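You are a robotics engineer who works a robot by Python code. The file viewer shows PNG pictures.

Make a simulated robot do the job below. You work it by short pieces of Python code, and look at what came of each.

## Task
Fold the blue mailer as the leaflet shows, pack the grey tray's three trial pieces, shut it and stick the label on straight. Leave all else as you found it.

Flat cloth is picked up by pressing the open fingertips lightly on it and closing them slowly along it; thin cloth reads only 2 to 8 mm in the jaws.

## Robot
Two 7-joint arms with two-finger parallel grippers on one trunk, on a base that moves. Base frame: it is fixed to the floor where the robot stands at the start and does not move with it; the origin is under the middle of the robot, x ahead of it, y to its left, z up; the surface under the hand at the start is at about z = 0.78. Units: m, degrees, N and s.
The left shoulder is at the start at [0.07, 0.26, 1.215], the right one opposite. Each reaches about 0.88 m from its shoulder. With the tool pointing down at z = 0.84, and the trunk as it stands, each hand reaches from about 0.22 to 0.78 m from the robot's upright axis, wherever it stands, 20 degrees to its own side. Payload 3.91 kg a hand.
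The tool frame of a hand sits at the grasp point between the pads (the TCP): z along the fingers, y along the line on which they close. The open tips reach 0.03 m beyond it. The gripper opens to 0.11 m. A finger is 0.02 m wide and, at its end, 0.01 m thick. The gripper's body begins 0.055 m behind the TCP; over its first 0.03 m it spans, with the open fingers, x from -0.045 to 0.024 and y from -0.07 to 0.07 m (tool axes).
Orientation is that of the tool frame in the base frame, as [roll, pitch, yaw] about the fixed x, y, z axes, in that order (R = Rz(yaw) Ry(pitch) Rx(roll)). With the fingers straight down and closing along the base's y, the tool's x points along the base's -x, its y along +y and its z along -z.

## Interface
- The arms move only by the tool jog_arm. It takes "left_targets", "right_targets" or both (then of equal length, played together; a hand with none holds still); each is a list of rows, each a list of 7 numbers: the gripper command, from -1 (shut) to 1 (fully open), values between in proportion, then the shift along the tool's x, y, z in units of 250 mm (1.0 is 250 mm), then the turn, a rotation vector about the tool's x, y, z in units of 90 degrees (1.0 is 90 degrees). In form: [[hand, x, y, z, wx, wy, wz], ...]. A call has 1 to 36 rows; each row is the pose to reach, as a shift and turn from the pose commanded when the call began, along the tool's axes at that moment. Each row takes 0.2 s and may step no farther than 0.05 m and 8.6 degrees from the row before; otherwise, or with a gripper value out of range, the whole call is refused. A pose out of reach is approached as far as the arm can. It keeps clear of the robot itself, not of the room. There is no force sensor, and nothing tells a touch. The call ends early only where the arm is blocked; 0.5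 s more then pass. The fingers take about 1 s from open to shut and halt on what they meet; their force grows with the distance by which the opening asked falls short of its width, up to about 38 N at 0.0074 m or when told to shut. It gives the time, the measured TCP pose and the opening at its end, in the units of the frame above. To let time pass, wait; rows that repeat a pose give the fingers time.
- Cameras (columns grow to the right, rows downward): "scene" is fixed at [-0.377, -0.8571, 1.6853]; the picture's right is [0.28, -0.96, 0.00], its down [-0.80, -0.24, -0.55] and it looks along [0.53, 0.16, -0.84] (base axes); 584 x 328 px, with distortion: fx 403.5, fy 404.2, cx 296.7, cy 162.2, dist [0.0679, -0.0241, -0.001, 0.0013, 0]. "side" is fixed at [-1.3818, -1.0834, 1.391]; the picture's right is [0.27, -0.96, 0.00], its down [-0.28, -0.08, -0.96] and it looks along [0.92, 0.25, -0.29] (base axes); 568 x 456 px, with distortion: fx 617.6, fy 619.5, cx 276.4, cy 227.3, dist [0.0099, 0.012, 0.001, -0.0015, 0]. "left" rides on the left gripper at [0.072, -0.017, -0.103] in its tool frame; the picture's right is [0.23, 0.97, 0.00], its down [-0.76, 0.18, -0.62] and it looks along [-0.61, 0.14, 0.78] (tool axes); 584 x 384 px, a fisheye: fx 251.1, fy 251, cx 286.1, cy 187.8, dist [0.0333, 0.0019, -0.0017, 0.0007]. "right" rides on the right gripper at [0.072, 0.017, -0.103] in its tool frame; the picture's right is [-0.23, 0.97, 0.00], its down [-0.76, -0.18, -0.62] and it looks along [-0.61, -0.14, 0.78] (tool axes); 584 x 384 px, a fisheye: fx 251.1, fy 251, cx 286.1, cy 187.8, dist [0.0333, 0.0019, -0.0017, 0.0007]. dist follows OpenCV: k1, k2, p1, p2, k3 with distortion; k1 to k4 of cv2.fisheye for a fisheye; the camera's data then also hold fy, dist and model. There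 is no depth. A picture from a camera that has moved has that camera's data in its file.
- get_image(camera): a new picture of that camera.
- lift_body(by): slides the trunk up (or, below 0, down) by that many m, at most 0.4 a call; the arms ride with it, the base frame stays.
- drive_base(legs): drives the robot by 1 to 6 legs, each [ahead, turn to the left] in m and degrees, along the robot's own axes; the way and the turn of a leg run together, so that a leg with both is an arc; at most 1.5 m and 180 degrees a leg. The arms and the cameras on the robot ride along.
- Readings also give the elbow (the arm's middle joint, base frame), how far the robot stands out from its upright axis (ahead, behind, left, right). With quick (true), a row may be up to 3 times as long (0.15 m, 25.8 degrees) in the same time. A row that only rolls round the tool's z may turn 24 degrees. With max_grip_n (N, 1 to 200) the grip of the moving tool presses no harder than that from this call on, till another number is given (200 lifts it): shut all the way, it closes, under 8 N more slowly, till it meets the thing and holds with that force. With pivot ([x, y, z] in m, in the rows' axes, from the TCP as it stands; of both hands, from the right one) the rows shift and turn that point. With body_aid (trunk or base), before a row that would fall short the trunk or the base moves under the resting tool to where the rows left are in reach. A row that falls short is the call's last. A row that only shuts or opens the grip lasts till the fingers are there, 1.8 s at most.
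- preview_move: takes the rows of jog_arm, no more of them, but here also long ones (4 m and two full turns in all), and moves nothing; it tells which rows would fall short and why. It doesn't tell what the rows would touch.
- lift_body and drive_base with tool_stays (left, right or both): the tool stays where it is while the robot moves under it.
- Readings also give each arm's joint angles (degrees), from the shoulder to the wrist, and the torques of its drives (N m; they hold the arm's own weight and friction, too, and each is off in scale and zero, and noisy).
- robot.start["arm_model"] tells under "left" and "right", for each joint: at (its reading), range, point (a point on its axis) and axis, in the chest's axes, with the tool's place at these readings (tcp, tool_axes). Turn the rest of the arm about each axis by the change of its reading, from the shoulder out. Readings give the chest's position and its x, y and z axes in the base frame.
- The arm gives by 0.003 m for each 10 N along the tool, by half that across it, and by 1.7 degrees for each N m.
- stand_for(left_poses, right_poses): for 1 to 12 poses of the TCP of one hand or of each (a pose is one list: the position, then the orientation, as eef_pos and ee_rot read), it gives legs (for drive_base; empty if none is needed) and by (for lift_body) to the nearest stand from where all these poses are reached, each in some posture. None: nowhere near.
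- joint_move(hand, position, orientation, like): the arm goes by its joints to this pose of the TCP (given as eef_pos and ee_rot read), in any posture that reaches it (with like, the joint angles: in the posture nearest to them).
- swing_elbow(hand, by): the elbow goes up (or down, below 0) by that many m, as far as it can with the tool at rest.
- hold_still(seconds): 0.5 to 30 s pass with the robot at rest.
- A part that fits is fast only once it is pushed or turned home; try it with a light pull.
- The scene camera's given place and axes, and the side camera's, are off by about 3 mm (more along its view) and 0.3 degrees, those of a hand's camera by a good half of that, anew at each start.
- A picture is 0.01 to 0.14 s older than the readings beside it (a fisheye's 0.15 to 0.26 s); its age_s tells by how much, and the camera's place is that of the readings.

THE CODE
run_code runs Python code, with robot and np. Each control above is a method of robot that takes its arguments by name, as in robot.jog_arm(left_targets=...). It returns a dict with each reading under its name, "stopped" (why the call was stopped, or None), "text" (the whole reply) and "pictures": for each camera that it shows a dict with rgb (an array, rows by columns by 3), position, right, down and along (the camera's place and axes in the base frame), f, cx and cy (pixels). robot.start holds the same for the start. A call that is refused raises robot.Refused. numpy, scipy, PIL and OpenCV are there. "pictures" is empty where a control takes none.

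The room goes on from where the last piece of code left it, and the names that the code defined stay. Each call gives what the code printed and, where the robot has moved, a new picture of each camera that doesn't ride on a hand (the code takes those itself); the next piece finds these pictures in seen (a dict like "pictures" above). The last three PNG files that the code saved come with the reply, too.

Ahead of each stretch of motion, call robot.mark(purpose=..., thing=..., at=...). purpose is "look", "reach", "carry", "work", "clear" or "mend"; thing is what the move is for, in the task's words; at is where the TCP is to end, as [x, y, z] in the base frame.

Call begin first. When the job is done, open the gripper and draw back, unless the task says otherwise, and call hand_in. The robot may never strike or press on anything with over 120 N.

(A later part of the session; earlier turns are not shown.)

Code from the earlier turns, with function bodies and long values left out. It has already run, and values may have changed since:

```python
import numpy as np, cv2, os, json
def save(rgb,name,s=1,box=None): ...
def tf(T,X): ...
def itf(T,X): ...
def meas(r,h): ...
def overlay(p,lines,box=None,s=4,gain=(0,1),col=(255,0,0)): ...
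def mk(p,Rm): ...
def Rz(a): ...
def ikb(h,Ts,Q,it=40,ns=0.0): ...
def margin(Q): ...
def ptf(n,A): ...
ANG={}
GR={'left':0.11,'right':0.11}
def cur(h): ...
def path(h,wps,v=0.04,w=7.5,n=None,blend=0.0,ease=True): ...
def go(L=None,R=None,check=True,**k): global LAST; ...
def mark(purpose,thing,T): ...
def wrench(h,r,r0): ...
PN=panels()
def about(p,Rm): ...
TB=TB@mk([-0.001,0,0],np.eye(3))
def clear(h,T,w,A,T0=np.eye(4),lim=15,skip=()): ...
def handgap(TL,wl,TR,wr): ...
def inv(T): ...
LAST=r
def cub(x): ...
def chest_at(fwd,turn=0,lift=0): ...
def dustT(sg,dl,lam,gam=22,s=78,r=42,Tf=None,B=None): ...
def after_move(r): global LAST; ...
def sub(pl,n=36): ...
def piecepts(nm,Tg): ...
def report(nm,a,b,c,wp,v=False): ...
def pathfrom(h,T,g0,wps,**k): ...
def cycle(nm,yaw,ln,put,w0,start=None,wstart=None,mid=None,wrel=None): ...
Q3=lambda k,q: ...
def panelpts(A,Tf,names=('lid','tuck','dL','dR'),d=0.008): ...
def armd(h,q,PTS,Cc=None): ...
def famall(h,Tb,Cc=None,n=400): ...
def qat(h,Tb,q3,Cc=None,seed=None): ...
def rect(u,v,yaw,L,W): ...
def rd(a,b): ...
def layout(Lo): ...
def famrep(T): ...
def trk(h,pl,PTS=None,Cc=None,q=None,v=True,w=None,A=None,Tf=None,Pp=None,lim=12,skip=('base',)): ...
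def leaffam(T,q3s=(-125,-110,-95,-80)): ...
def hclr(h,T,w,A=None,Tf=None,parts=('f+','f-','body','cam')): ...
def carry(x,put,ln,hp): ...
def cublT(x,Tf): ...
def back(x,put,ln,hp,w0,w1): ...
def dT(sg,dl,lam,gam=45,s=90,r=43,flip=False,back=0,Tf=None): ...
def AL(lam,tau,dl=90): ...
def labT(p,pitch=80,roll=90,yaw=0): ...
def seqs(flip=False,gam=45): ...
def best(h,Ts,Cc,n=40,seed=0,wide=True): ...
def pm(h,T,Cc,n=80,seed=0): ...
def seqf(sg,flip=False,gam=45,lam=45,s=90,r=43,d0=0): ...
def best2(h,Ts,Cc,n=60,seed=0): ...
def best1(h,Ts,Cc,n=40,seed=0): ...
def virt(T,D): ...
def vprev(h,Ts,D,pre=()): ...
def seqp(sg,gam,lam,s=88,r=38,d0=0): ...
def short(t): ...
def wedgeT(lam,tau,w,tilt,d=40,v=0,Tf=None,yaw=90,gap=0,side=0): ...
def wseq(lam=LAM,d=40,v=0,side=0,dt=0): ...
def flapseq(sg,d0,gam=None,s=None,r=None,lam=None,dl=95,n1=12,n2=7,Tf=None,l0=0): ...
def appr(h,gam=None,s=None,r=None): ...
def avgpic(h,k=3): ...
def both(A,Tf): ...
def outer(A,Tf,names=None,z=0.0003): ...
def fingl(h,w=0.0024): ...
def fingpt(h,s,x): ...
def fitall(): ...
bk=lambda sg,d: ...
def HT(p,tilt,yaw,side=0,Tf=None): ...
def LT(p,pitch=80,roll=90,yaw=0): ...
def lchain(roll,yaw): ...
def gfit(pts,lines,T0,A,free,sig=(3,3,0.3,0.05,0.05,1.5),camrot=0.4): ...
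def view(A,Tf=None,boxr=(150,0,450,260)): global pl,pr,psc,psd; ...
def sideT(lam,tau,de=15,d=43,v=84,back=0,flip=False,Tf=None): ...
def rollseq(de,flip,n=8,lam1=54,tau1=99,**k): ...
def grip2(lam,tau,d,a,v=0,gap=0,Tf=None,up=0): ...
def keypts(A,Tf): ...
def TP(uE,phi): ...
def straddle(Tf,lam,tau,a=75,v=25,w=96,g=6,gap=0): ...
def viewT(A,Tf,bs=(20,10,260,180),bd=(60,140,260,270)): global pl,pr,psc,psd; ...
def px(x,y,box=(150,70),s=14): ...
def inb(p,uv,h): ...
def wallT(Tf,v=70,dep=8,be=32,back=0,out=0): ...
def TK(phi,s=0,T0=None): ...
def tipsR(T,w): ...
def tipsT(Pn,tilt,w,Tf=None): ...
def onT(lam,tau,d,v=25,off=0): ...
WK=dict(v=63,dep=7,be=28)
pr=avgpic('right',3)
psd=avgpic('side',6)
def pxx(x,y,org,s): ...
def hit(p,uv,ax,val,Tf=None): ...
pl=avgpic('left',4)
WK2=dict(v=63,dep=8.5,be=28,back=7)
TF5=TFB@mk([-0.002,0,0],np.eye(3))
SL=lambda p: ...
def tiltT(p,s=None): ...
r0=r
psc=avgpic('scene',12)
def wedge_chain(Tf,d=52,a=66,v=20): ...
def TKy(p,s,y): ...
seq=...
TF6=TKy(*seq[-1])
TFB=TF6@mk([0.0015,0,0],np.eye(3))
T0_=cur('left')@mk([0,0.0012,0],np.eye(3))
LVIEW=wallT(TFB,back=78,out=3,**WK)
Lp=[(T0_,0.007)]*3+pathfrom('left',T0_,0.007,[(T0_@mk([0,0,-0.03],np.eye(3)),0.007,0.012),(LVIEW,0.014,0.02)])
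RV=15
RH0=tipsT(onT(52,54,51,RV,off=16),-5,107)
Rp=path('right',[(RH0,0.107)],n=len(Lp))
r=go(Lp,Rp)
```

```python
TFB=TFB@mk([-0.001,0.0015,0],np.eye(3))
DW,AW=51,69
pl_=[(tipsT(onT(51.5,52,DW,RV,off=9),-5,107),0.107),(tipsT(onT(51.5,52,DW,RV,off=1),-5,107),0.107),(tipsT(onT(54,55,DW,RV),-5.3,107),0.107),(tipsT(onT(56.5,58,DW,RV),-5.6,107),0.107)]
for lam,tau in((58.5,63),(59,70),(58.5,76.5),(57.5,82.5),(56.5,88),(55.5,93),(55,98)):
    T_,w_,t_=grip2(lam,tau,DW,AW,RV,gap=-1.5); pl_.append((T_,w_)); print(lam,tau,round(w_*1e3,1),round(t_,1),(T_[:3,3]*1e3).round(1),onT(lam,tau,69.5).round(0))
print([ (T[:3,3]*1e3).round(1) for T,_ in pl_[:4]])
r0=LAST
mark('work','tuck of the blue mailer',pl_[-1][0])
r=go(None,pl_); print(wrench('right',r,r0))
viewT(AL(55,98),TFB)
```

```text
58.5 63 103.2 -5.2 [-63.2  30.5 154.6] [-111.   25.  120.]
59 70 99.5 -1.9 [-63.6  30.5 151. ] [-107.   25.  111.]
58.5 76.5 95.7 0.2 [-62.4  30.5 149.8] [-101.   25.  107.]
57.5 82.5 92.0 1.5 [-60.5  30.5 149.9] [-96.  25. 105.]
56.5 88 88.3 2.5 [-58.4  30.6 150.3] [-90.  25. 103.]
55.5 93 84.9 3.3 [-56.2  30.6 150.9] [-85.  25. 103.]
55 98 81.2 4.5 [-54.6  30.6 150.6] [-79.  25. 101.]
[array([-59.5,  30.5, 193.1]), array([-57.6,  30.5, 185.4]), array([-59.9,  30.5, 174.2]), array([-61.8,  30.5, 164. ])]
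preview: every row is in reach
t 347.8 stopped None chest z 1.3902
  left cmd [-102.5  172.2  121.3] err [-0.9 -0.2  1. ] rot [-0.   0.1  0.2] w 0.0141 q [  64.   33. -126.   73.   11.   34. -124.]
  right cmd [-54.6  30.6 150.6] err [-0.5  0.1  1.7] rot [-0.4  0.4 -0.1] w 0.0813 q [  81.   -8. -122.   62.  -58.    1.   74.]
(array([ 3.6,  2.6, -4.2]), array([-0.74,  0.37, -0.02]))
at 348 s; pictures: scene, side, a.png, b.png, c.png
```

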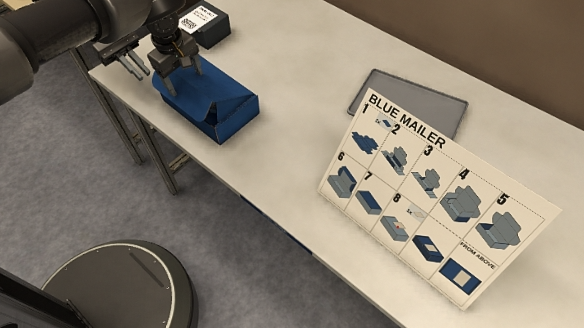

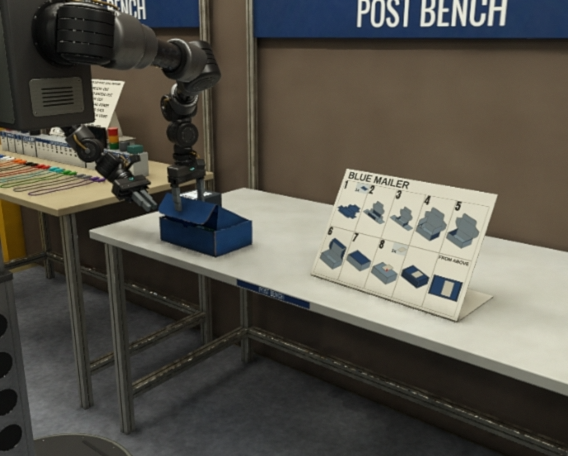

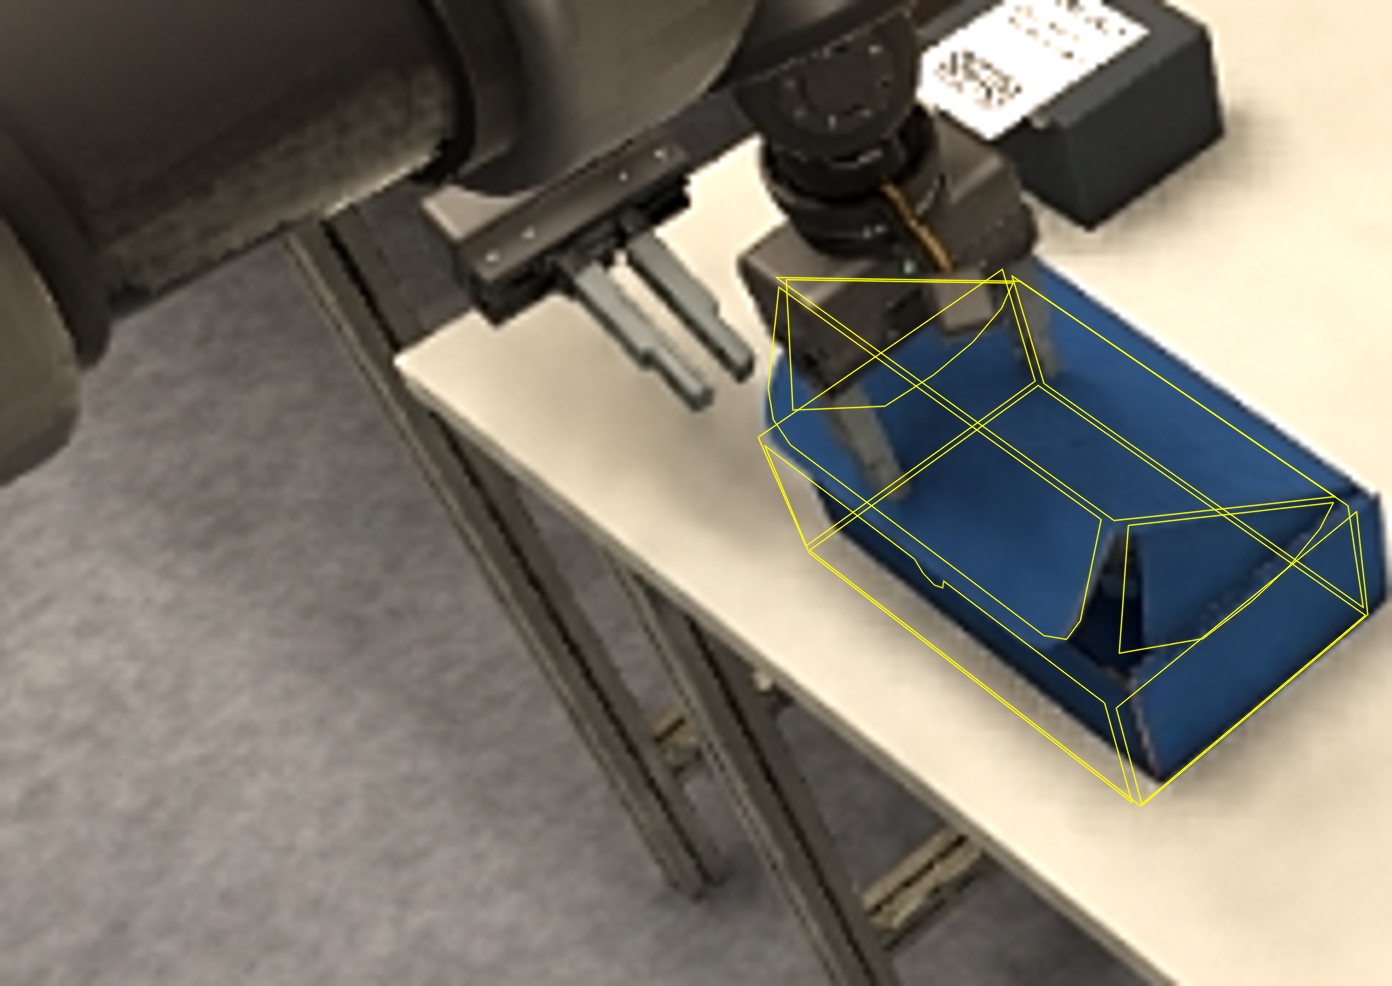

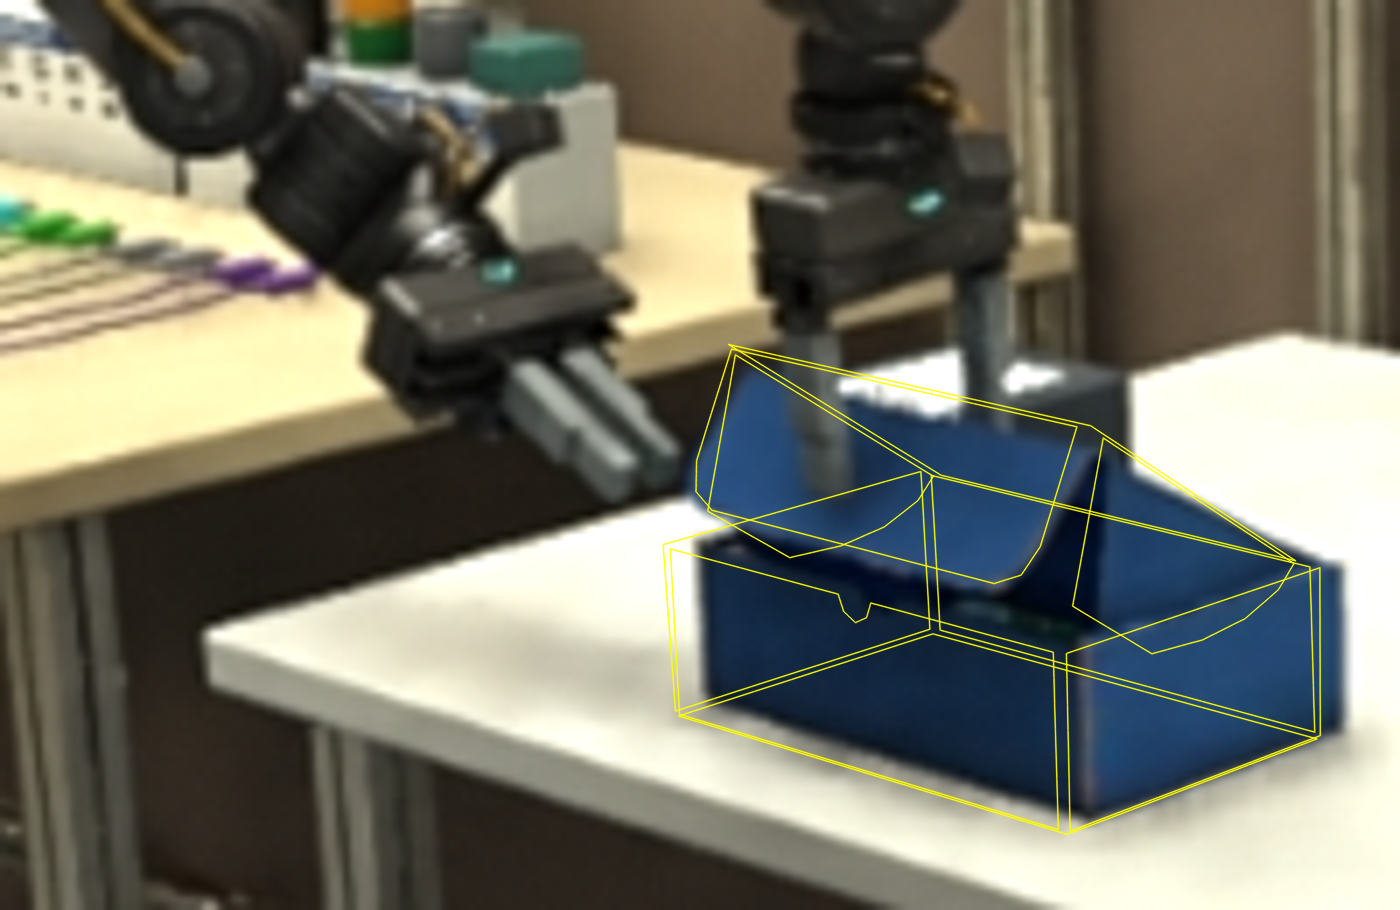

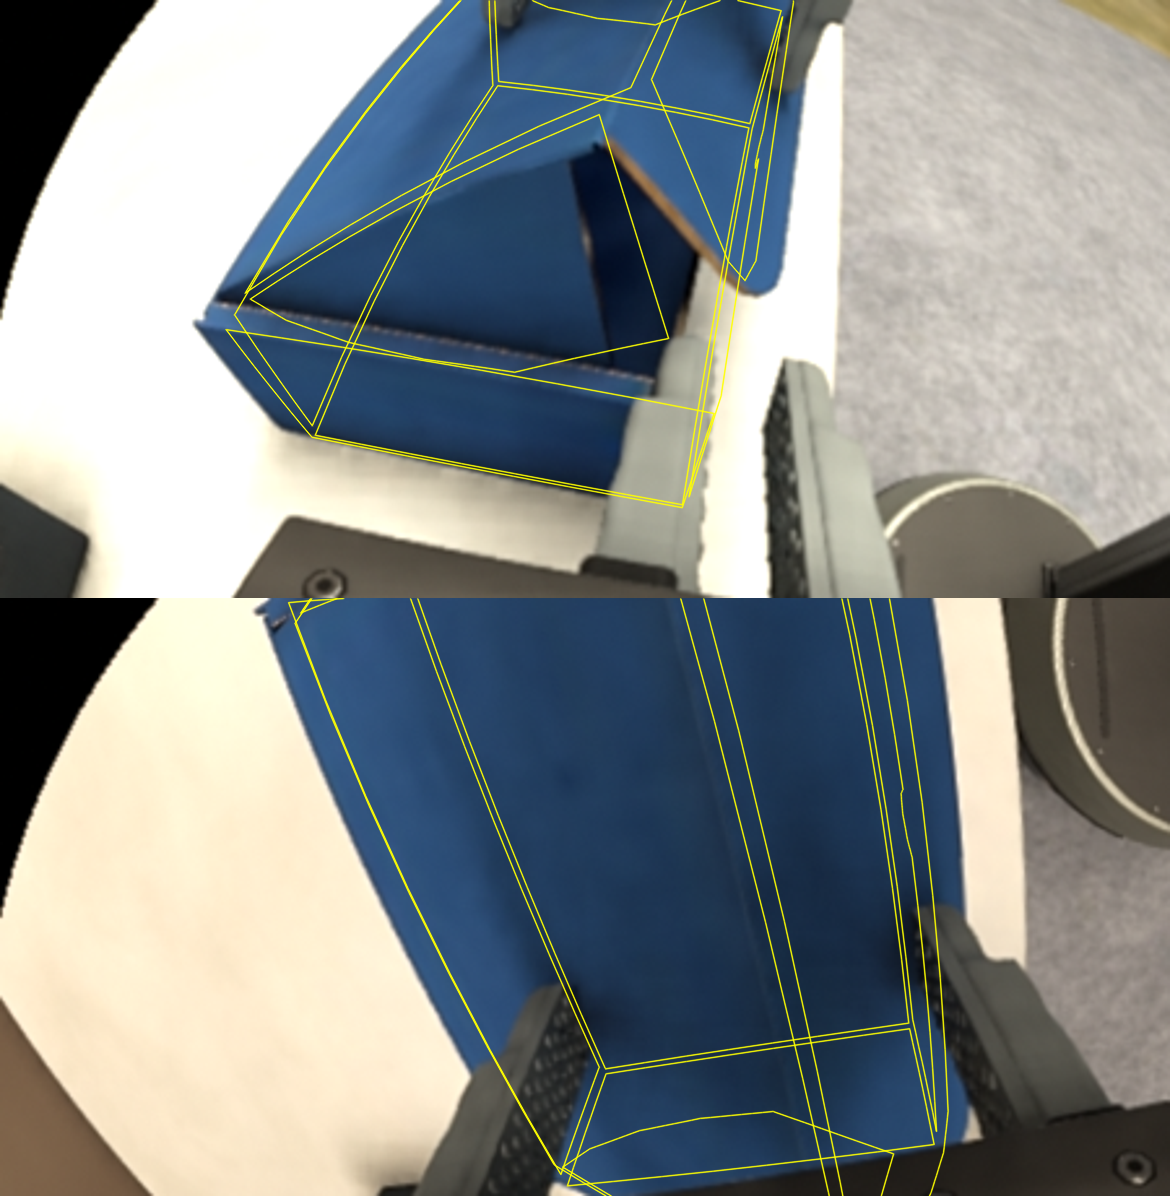

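```python
def fitnow(T0,A,Lpts,Llines,extra_pts=(),extra_lines=(),free=('lid','tuck'),sig=(15,5,0.3,0.05,0.05,2.5)):
    pts=[(pl,n,P,q,2.6,(0,0)) for n,P,q in Lpts]+list(extra_pts)
    lines=[(pl,n,P0,P1,q,2.6,(0,0)) for n,P0,P1,q in Llines]+list(extra_lines)
    return gfit(pts,lines,T0,A,free,sig)
print(PN['oL'][1]*1e3,PN['oR'][1][:,:2]*1e3)
Lpts=[('tuck',(299.5,104.5,0.3),(611,137)),('dL',(292,109.5,0.3),(570,160)),('oL',(76.5,120,0.3),(283,428)),('oL',(76.5,197,0.3),(195,322))]
Llines=[('tuck',(300,104.5,0.3),(350,104.5,0.3),(700,232)),('tuck',(369,-86,0.3),(369,86,0.3),(797,150)),('tuck',(369,-86,0.3),(369,86,0.3),(785,255)),('F',(-152,-117,0.3),(-152,117,0.3),(697,275)),('F',(-152,-117,0.3),(-152,117,0.3),(688,325)),('oL',(-76,120,0.3),(76,120,0.3),(600,492)),('dL',(292,109.5,.3),(271,175.3,.3),(600,330))]
ex=[(psc,'oR',(-76.5,-120,0.3),(1163,783),5.8,(20,10)),(psd,'oR',(-76.5,-120,0.3),(1090,820),7,(60,140)),(psd,'oL',(-76.5,120,0.3),(708,703),7,(60,140))]
exl=[(pr,'tuck',(369,-86,0.3),(369,86,0.3),(935,620-598),2.6,(0,0)),(pr,'tuck',(369,-86,0.3),(369,86,0.3),(962,870-598),2.6,(0,0)),(pr,'lid',(151.5,-109,0.3),(151.5,109,0.3),(290,690-598),2.6,(0,0)),(pr,'lid',(151.5,-109,0.3),(151.5,109,0.3),(460,1050-598),2.6,(0,0))]
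Tn,An=fitnow(TFB@mk([0.018,0,0],np.eye(3)),AL(62,80),Lpts,Llines,ex,exl)
def where(Tn,An):
    tp_=tipsR(inv(TB)@meas(LAST,'right'),LAST['right_width'])
    print('box',(Tn[:3,3]*1e3).round(1),round(np.degrees(np.arctan2(Tn[1,0],Tn[0,0])),1),'lam',round(An['lid']-90+An['B'],1),'tau',round(An['tuck'],1))
    print('tips in box',(itf(Tn,tp_[:2])*1e3).round(1))
    print('near in tuck',(itf(Tn@ptf('tuck',An),tp_[:1])*1e3-[299.5,0,0.3]).round(1),'far in lid',(itf(Tn@ptf('lid',An),tp_[1:2])*1e3-[299.5,0,0.3]).round(1))
    print('tuck tip',(tf(ptf('tuck',An),np.array([[.369,0,0.0003]]))*1e3).round(1))
where(Tn,An); viewT(An,Tn)
```

```text
[[ 76.5 120.    2.5]
 [ 76.5 196.    2.5]
 [-76.5 196.    2.5]
 [-76.5 120.    2.5]
 [ 76.5 120.    2.5]] [[  76.5 -120. ]
 [  76.5 -196. ]
 [ -76.5 -196. ]
 [ -76.5 -120. ]
 [  76.5 -120. ]]
shift [-4.7  0.1 -0. ] yaw -0.5 sd [1.1 1.3 0.3] {'lid': (60.3, 0.5), 'tuck': (78.0, 0.7)} cams [-0.  -0.2 -0.1 -0.  -0.  -0.  -0.  -0.   0.  -0.1 -0.1 -0.2]
res [ 2.1 -2.2 -1.   1.5  0.9  0.5 -0.4 -0.6 -0.4  0.6  0.3  0.2 -0.8 -0.2
 -0.4  0.  -0.2 -0.4 -1.1  0.4  3.4 -0.   0.4 -0.3 -0.3]
box [-8.9 16.  -0.1] -0.2 lam 61.3 tau 78.0
tips in box [[-84.4  14.1 119.6]
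 [ -3.3  14.7 125.4]]
near in tuck [[41.2 14.1 -2. ]] far in lid [[-56.   14.7  -2.7]]
tuck tip [[-101.3    0.    96.9]]
at 348 s; pictures: a.png, b.png, c.png
```

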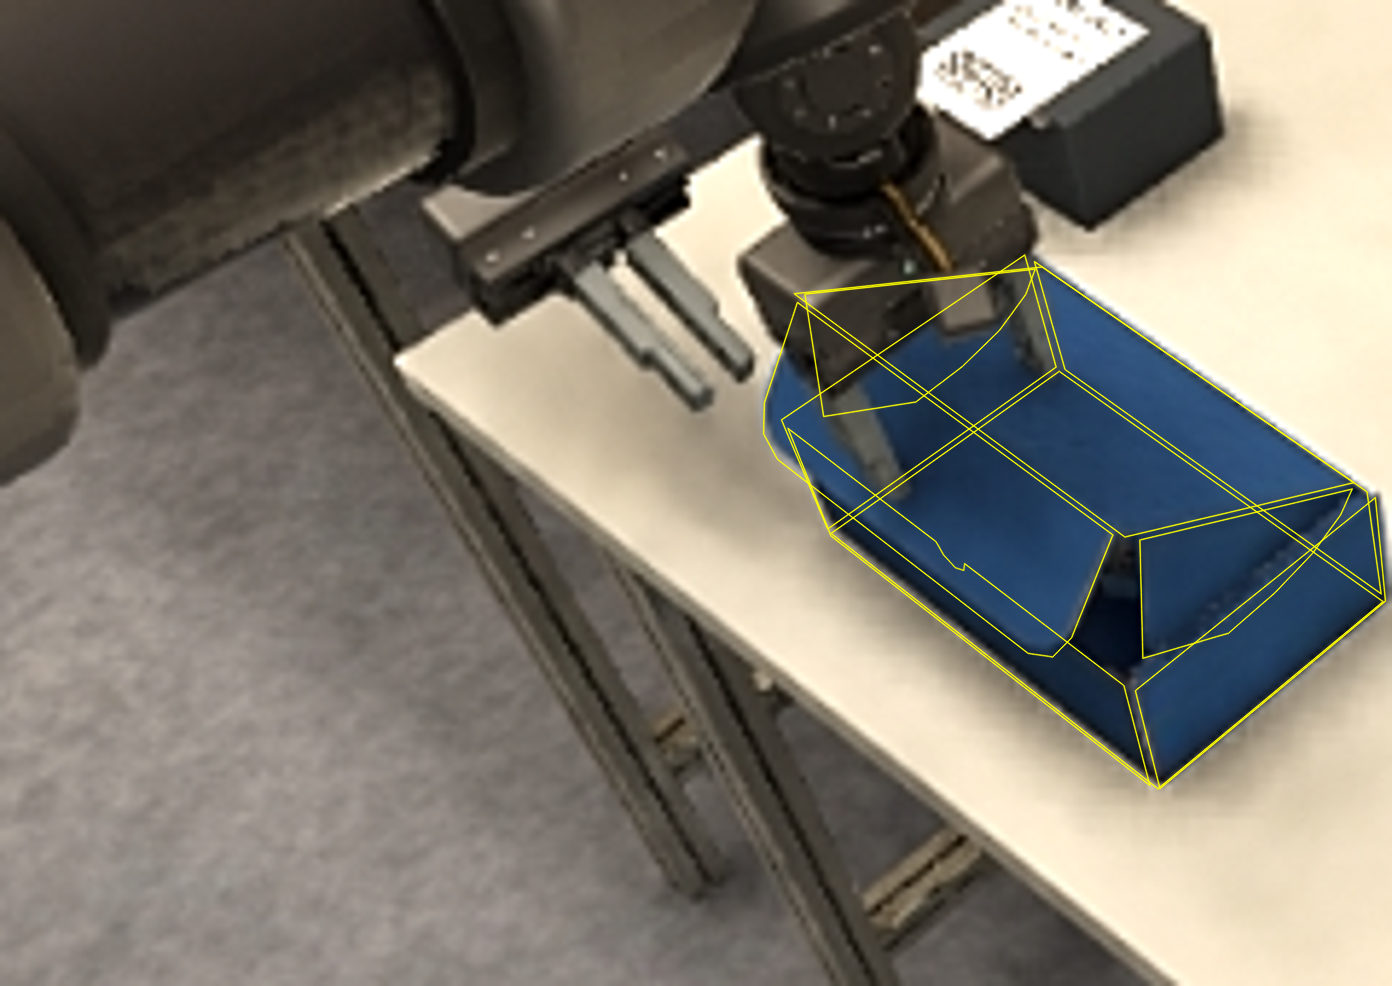

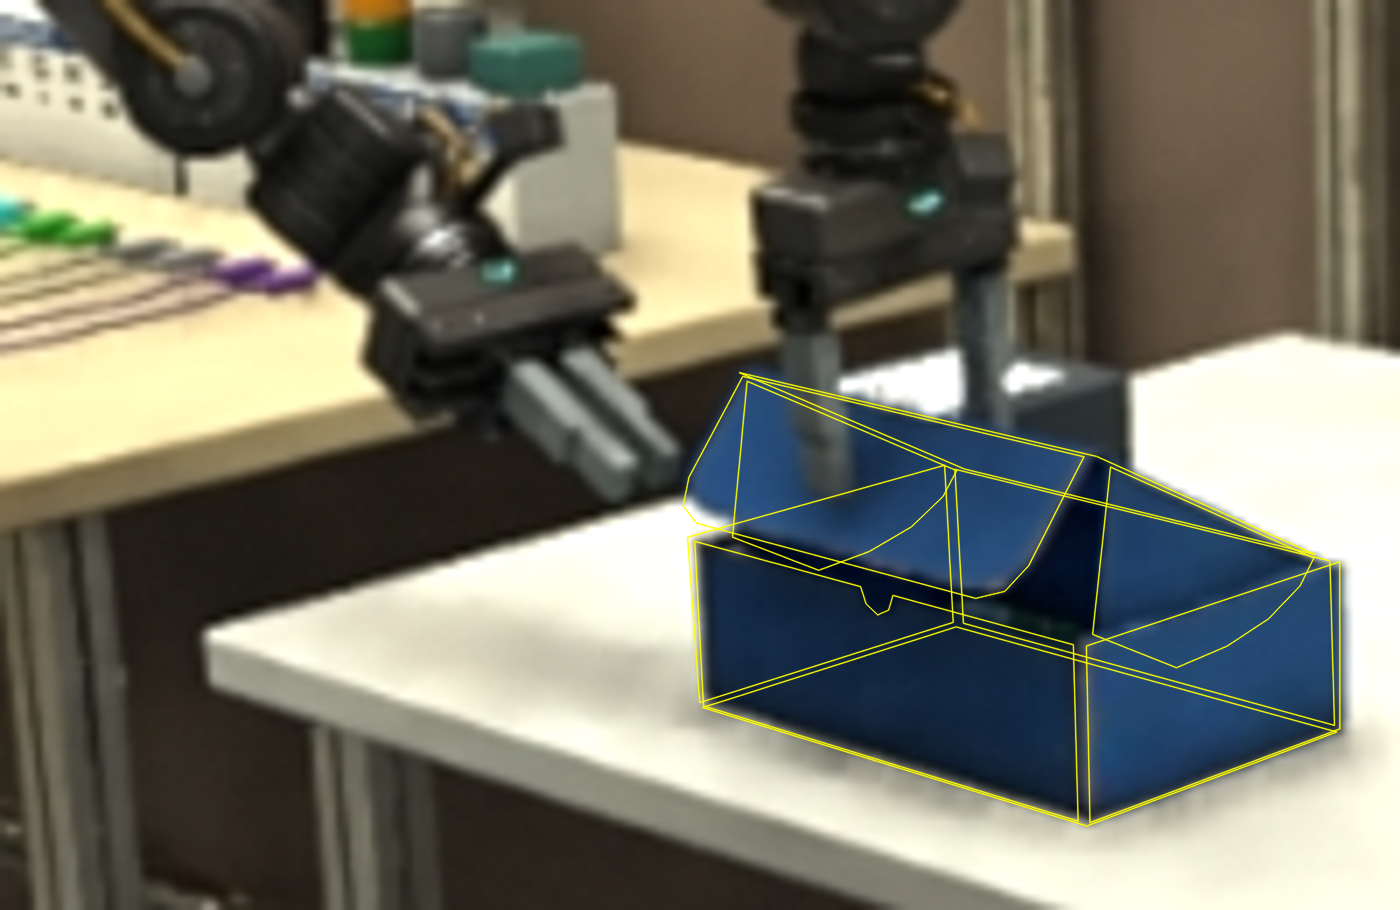

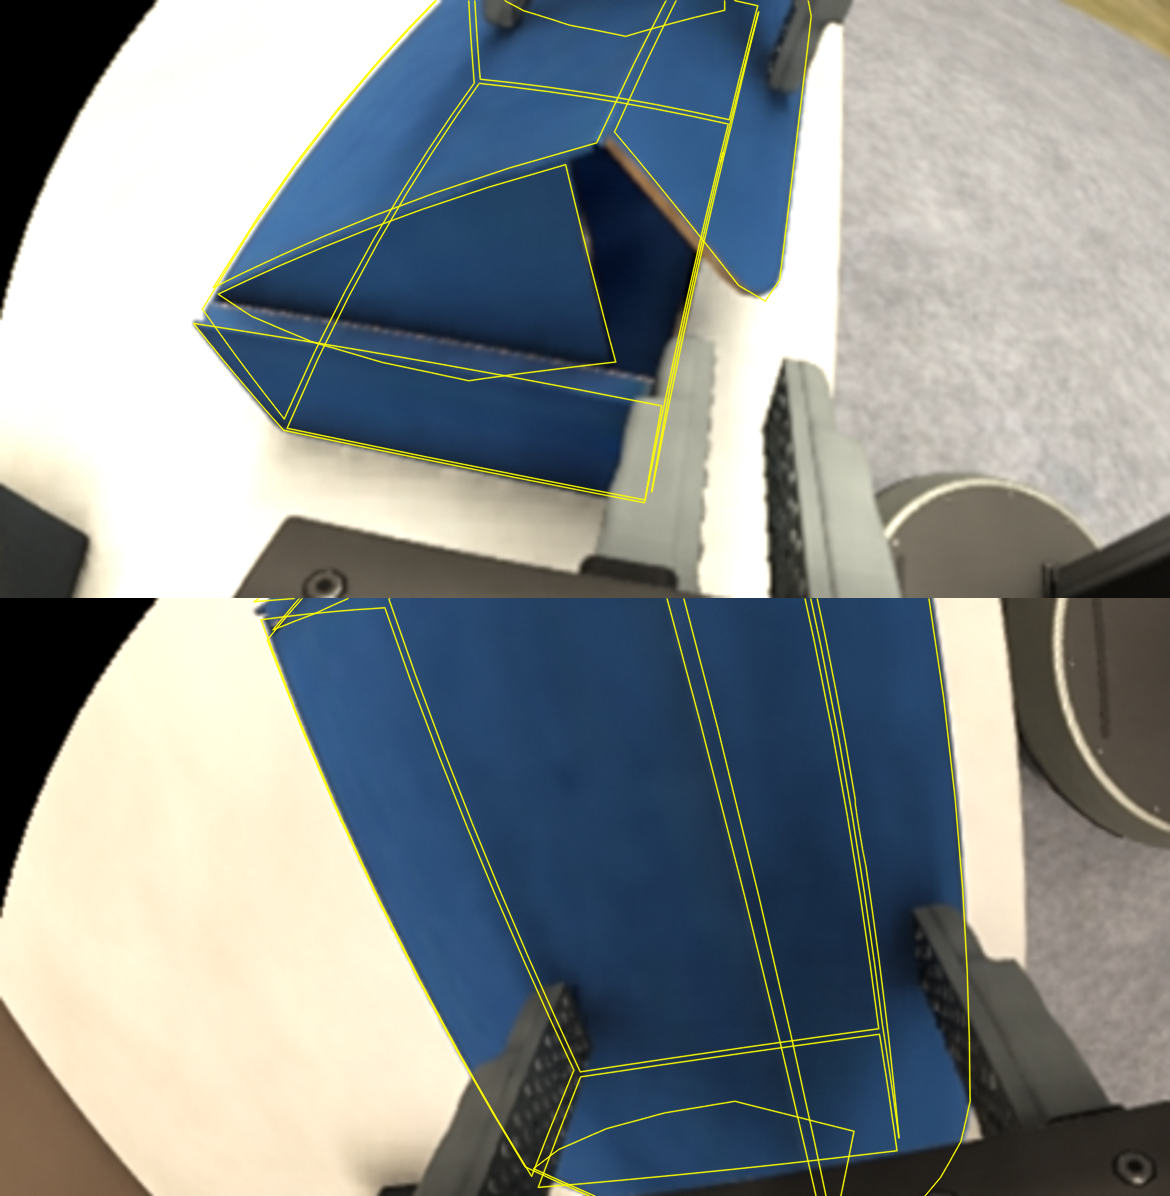

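```python
TFB=Tn; ANG.update(An)
def relw(s0,seq,d,a,Tf=None):
    T0,w0,_=grip2(*s0,d,a,RV,Tf=Tf); C=cur('right'); out=[]
    for s in seq:
        T,w,t=grip2(*s,d,a,RV,Tf=Tf); out.append((T@inv(T0)@C,GR['right']+w-w0)); print(s,(out[-1][0][:3,3]*1e3).round(1),round(out[-1][1]*1e3,1),round(t,1))
    return out
pl_=relw((60.8,78),[(60.8,85.5),(60.6,92),(60.4,98)],41,56)
r0=LAST
mark('work','tuck of the blue mailer',pl_[-1][0])
r=go(None,pl_); print(wrench('right',r,r0))
viewT(AL(60.4,98),TFB)
```

```text
(60.8, 85.5) [-54.   30.6 148.7] 77.4 5.7
(60.6, 92) [-52.9  30.6 147.7] 73.8 7.9
(60.4, 98) [-51.8  30.6 146.9] 70.3 9.7
preview: every row is in reach
t 348.7 stopped None chest z 1.3902
  left cmd [-102.5  172.2  121.3] err [-0.8 -0.2  0.9] rot [-0.   0.1  0.2] w 0.0141 q [  64.   33. -126.   73.   11.   34. -124.]
  right cmd [-51.8  30.6 146.9] err [-0.8 -0.7  1.2] rot [ 0.1  0.3 -0.1] w 0.0706 q [  81.   -7. -122.   68.  -56.   -8.   78.]
(array([-4. , -3.2,  3.8]), array([ 1.2 , -0.85,  0.12]))
at 349 s; pictures: scene, side, a.png, b.png, c.png
```

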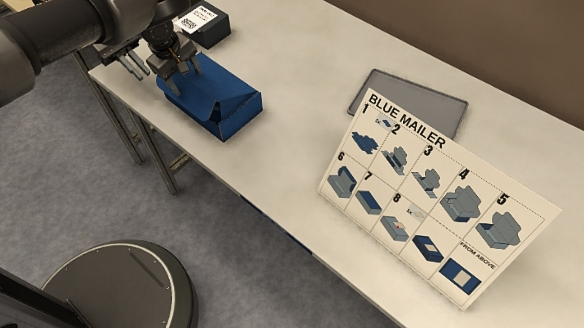

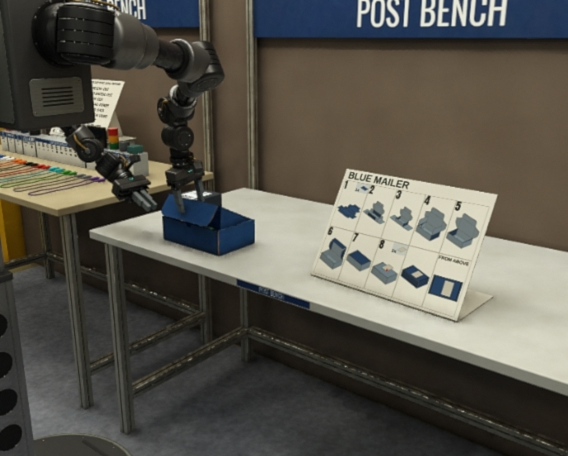

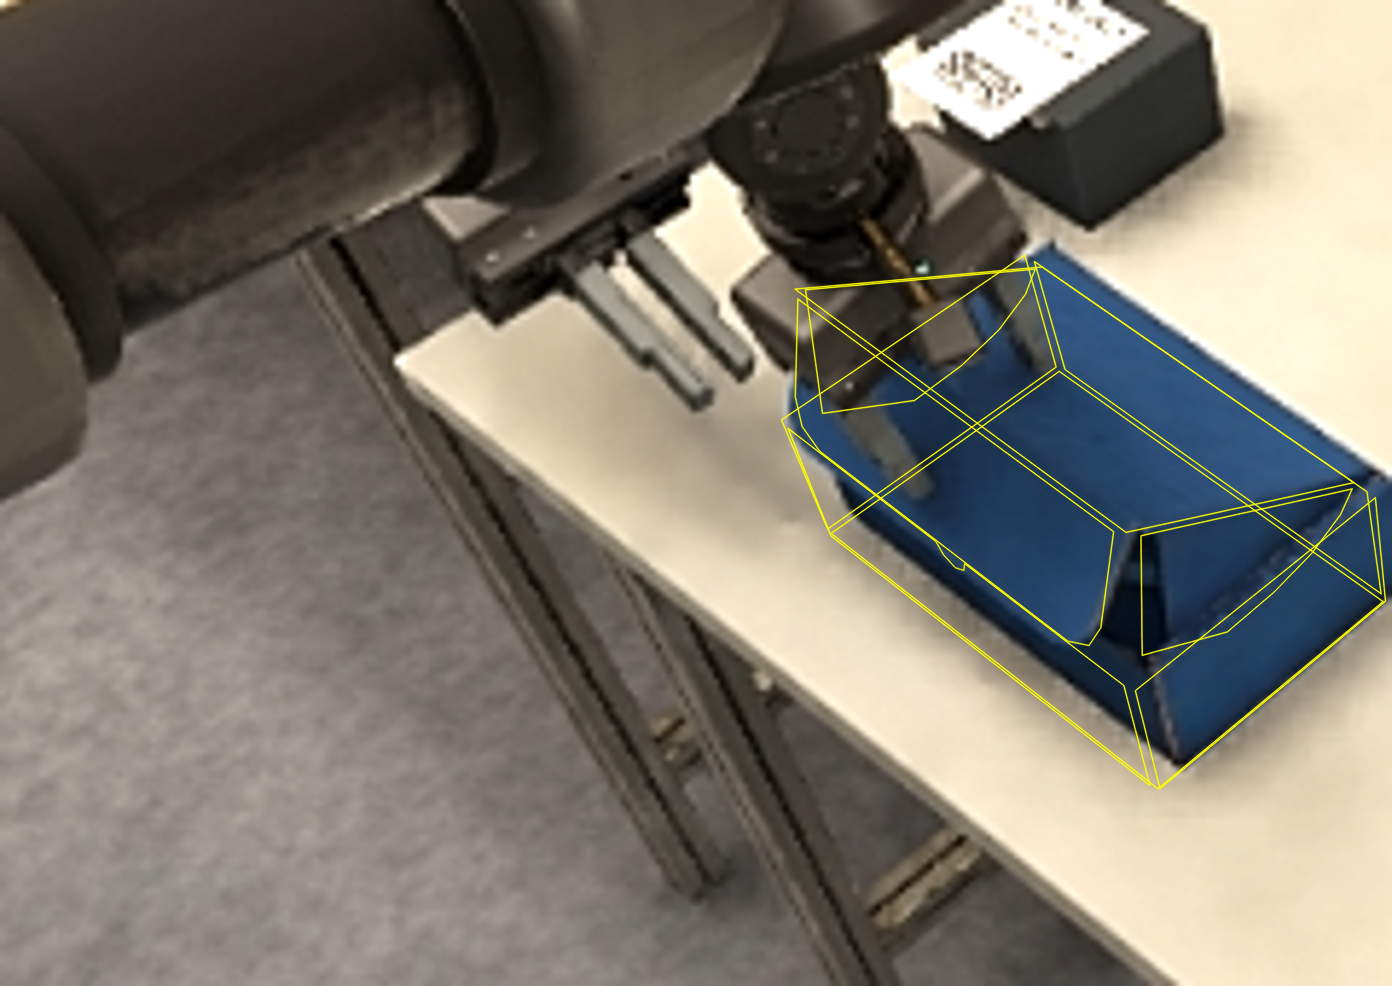

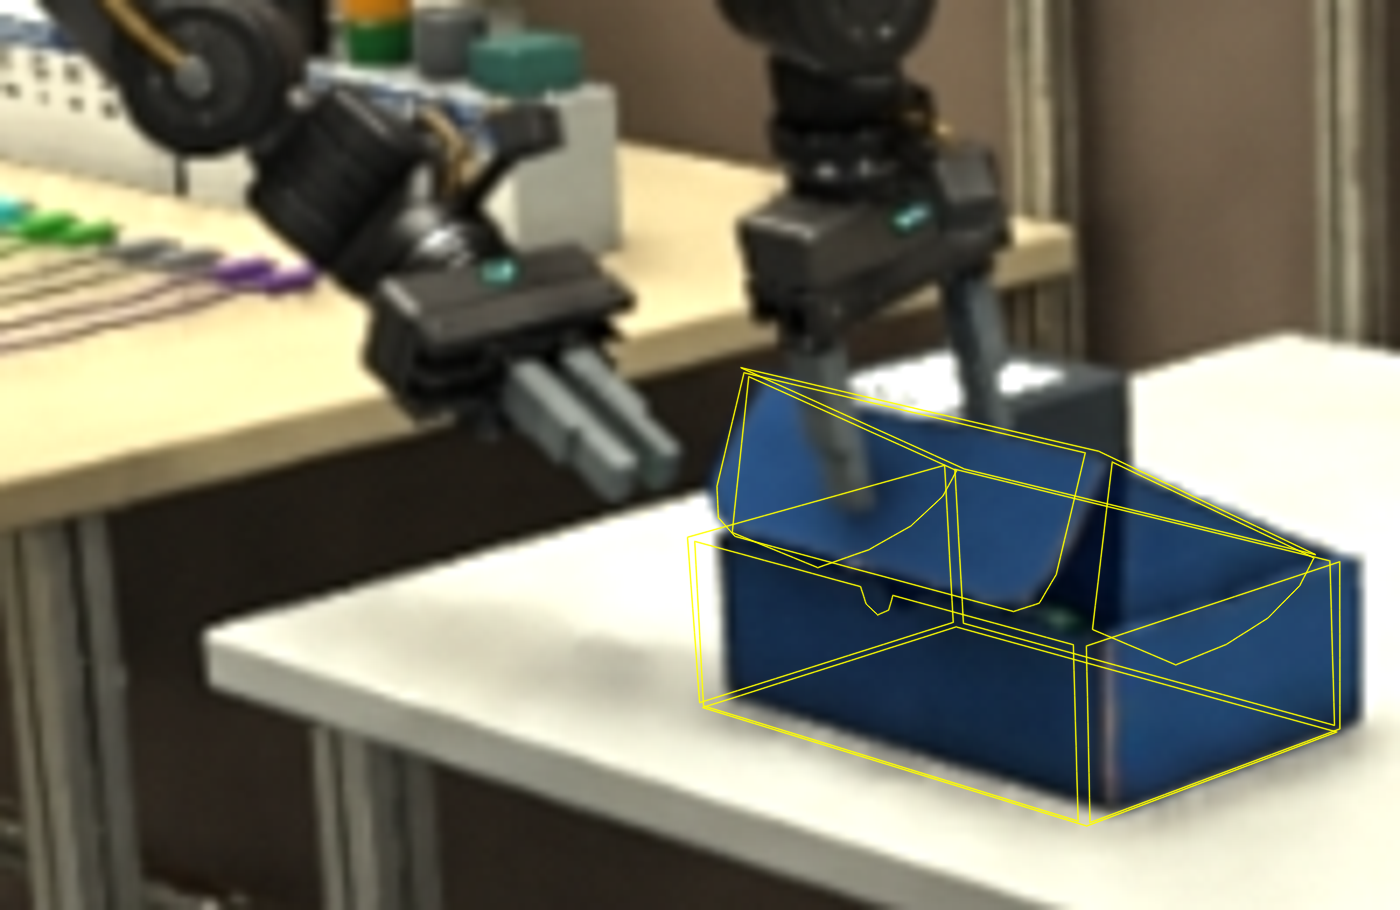

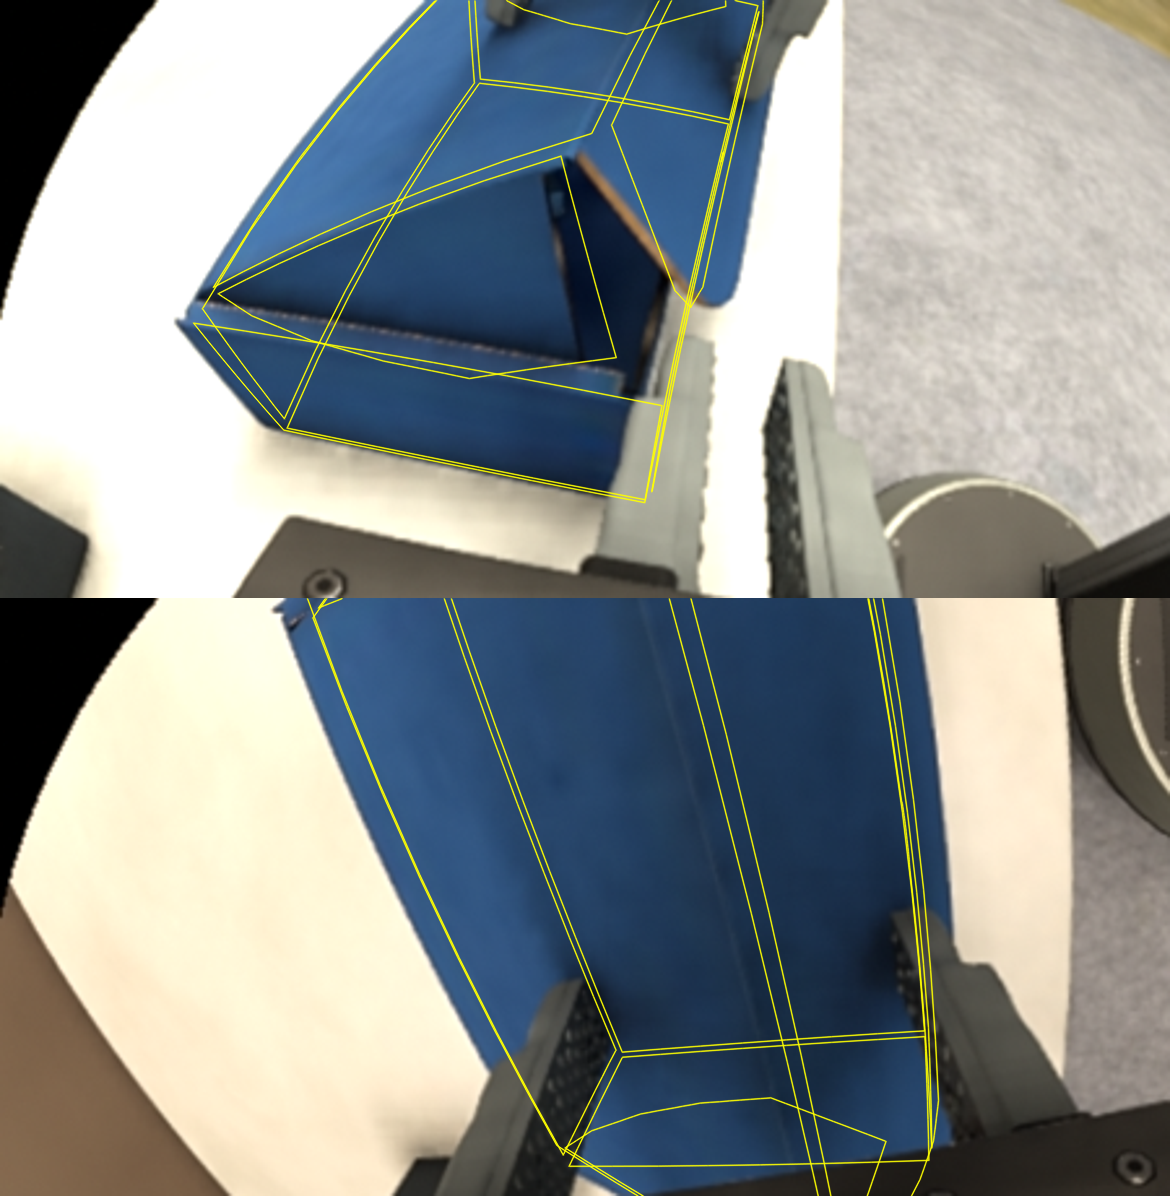

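```python
Lpts=[('tuck',(299.5,104.5,0.3),(582,151)),('dL',(292,109.5,0.3),(543,174)),('oL',(76.5,120,0.3),(266,426)),('oL',(76.5,197,0.3),(176,320))]
Llines=[('tuck',(300,104.5,0.3),(350,104.5,0.3),(660,246)),('tuck',(369,-86,0.3),(369,86,0.3),(760,170)),('tuck',(369,-86,0.3),(369,86,0.3),(741,270)),('F',(-152,-117,0.3),(-152,117,0.3),(667,295)),('F',(-152,-117,0.3),(-152,117,0.3),(646,390)),('oL',(-76,120,0.3),(76,120,0.3),(600,490)),('dL',(292,109.5,.3),(271,175.3,.3),(568,330))]
ex=[(psc,'oR',(-76.5,-120,0.3),(1182,768),5.8,(20,10)),(psd,'oR',(-76.5,-120,0.3),(1112,812),7,(60,140)),(psd,'oL',(-76.5,120,0.3),(731,696),7,(60,140)),(psd,'tuck',(299.5,-104.5,0.3),(1103,455),7,(60,140))]
exl=[(pr,'tuck',(369,-86,0.3),(369,86,0.3),(920,620-598),2.6,(0,0)),(pr,'tuck',(369,-86,0.3),(369,86,0.3),(949,880-598),2.6,(0,0)),(pr,'lid',(151.5,-109,0.3),(151.5,109,0.3),(311,690-598),2.6,(0,0)),(pr,'lid',(151.5,-109,0.3),(151.5,109,0.3),(478,1050-598),2.6,(0,0)),(psd,'tuck',(369,-86,0.3),(369,86,0.3),(900,578),7,(60,140))]
Tn,An=fitnow(TFB@mk([0.012,0,0],np.eye(3)),AL(63,82),Lpts,Llines,ex,exl)
where(Tn,An); viewT(An,Tn)
save(overlay(pl,fingl('right',LAST['right_width']),(160,0,330,160),8,(0,1.5)),'a.png')
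save(overlay(pr,[],(150,100,400,230),5.5,(0,2)),'b.png')
```

```text
shift [-2.   0.6  0. ] yaw 0.3 sd [1.5 1.5 0.3] {'lid': (62.5, 0.5), 'tuck': (81.0, 0.9)} cams [ 0.  -0.4 -0.2 -0.  -0.  -0.  -0.1 -0.1 -0.   0.1  0.4 -0.1]
res [ 1.8 -1.6 -1.7  1.5  1.3  0.3 -0.2 -0.3 -0.7  0.7  0.3 -0.1 -1.3 -0.4
  0.   0.8  0.2 -0.5  0.2 -1.7 -2.5  1.2  3.6 -0.3  0.5 -0.2  0.5  0.3]
box [ 1.1 16.5 -0. ] 0.1 lam 63.5 tau 81.0
tips in box [[-82.3  13.4 112. ]
 [-13.1  13.5 125.6]]
near in tuck [[40.  13.4 -0.4]] far in lid [[-47.4  13.5  -2.1]]
tuck tip [[-99.2   0.   87.7]]
at 349 s; pictures: c.png, a.png, b.png
```

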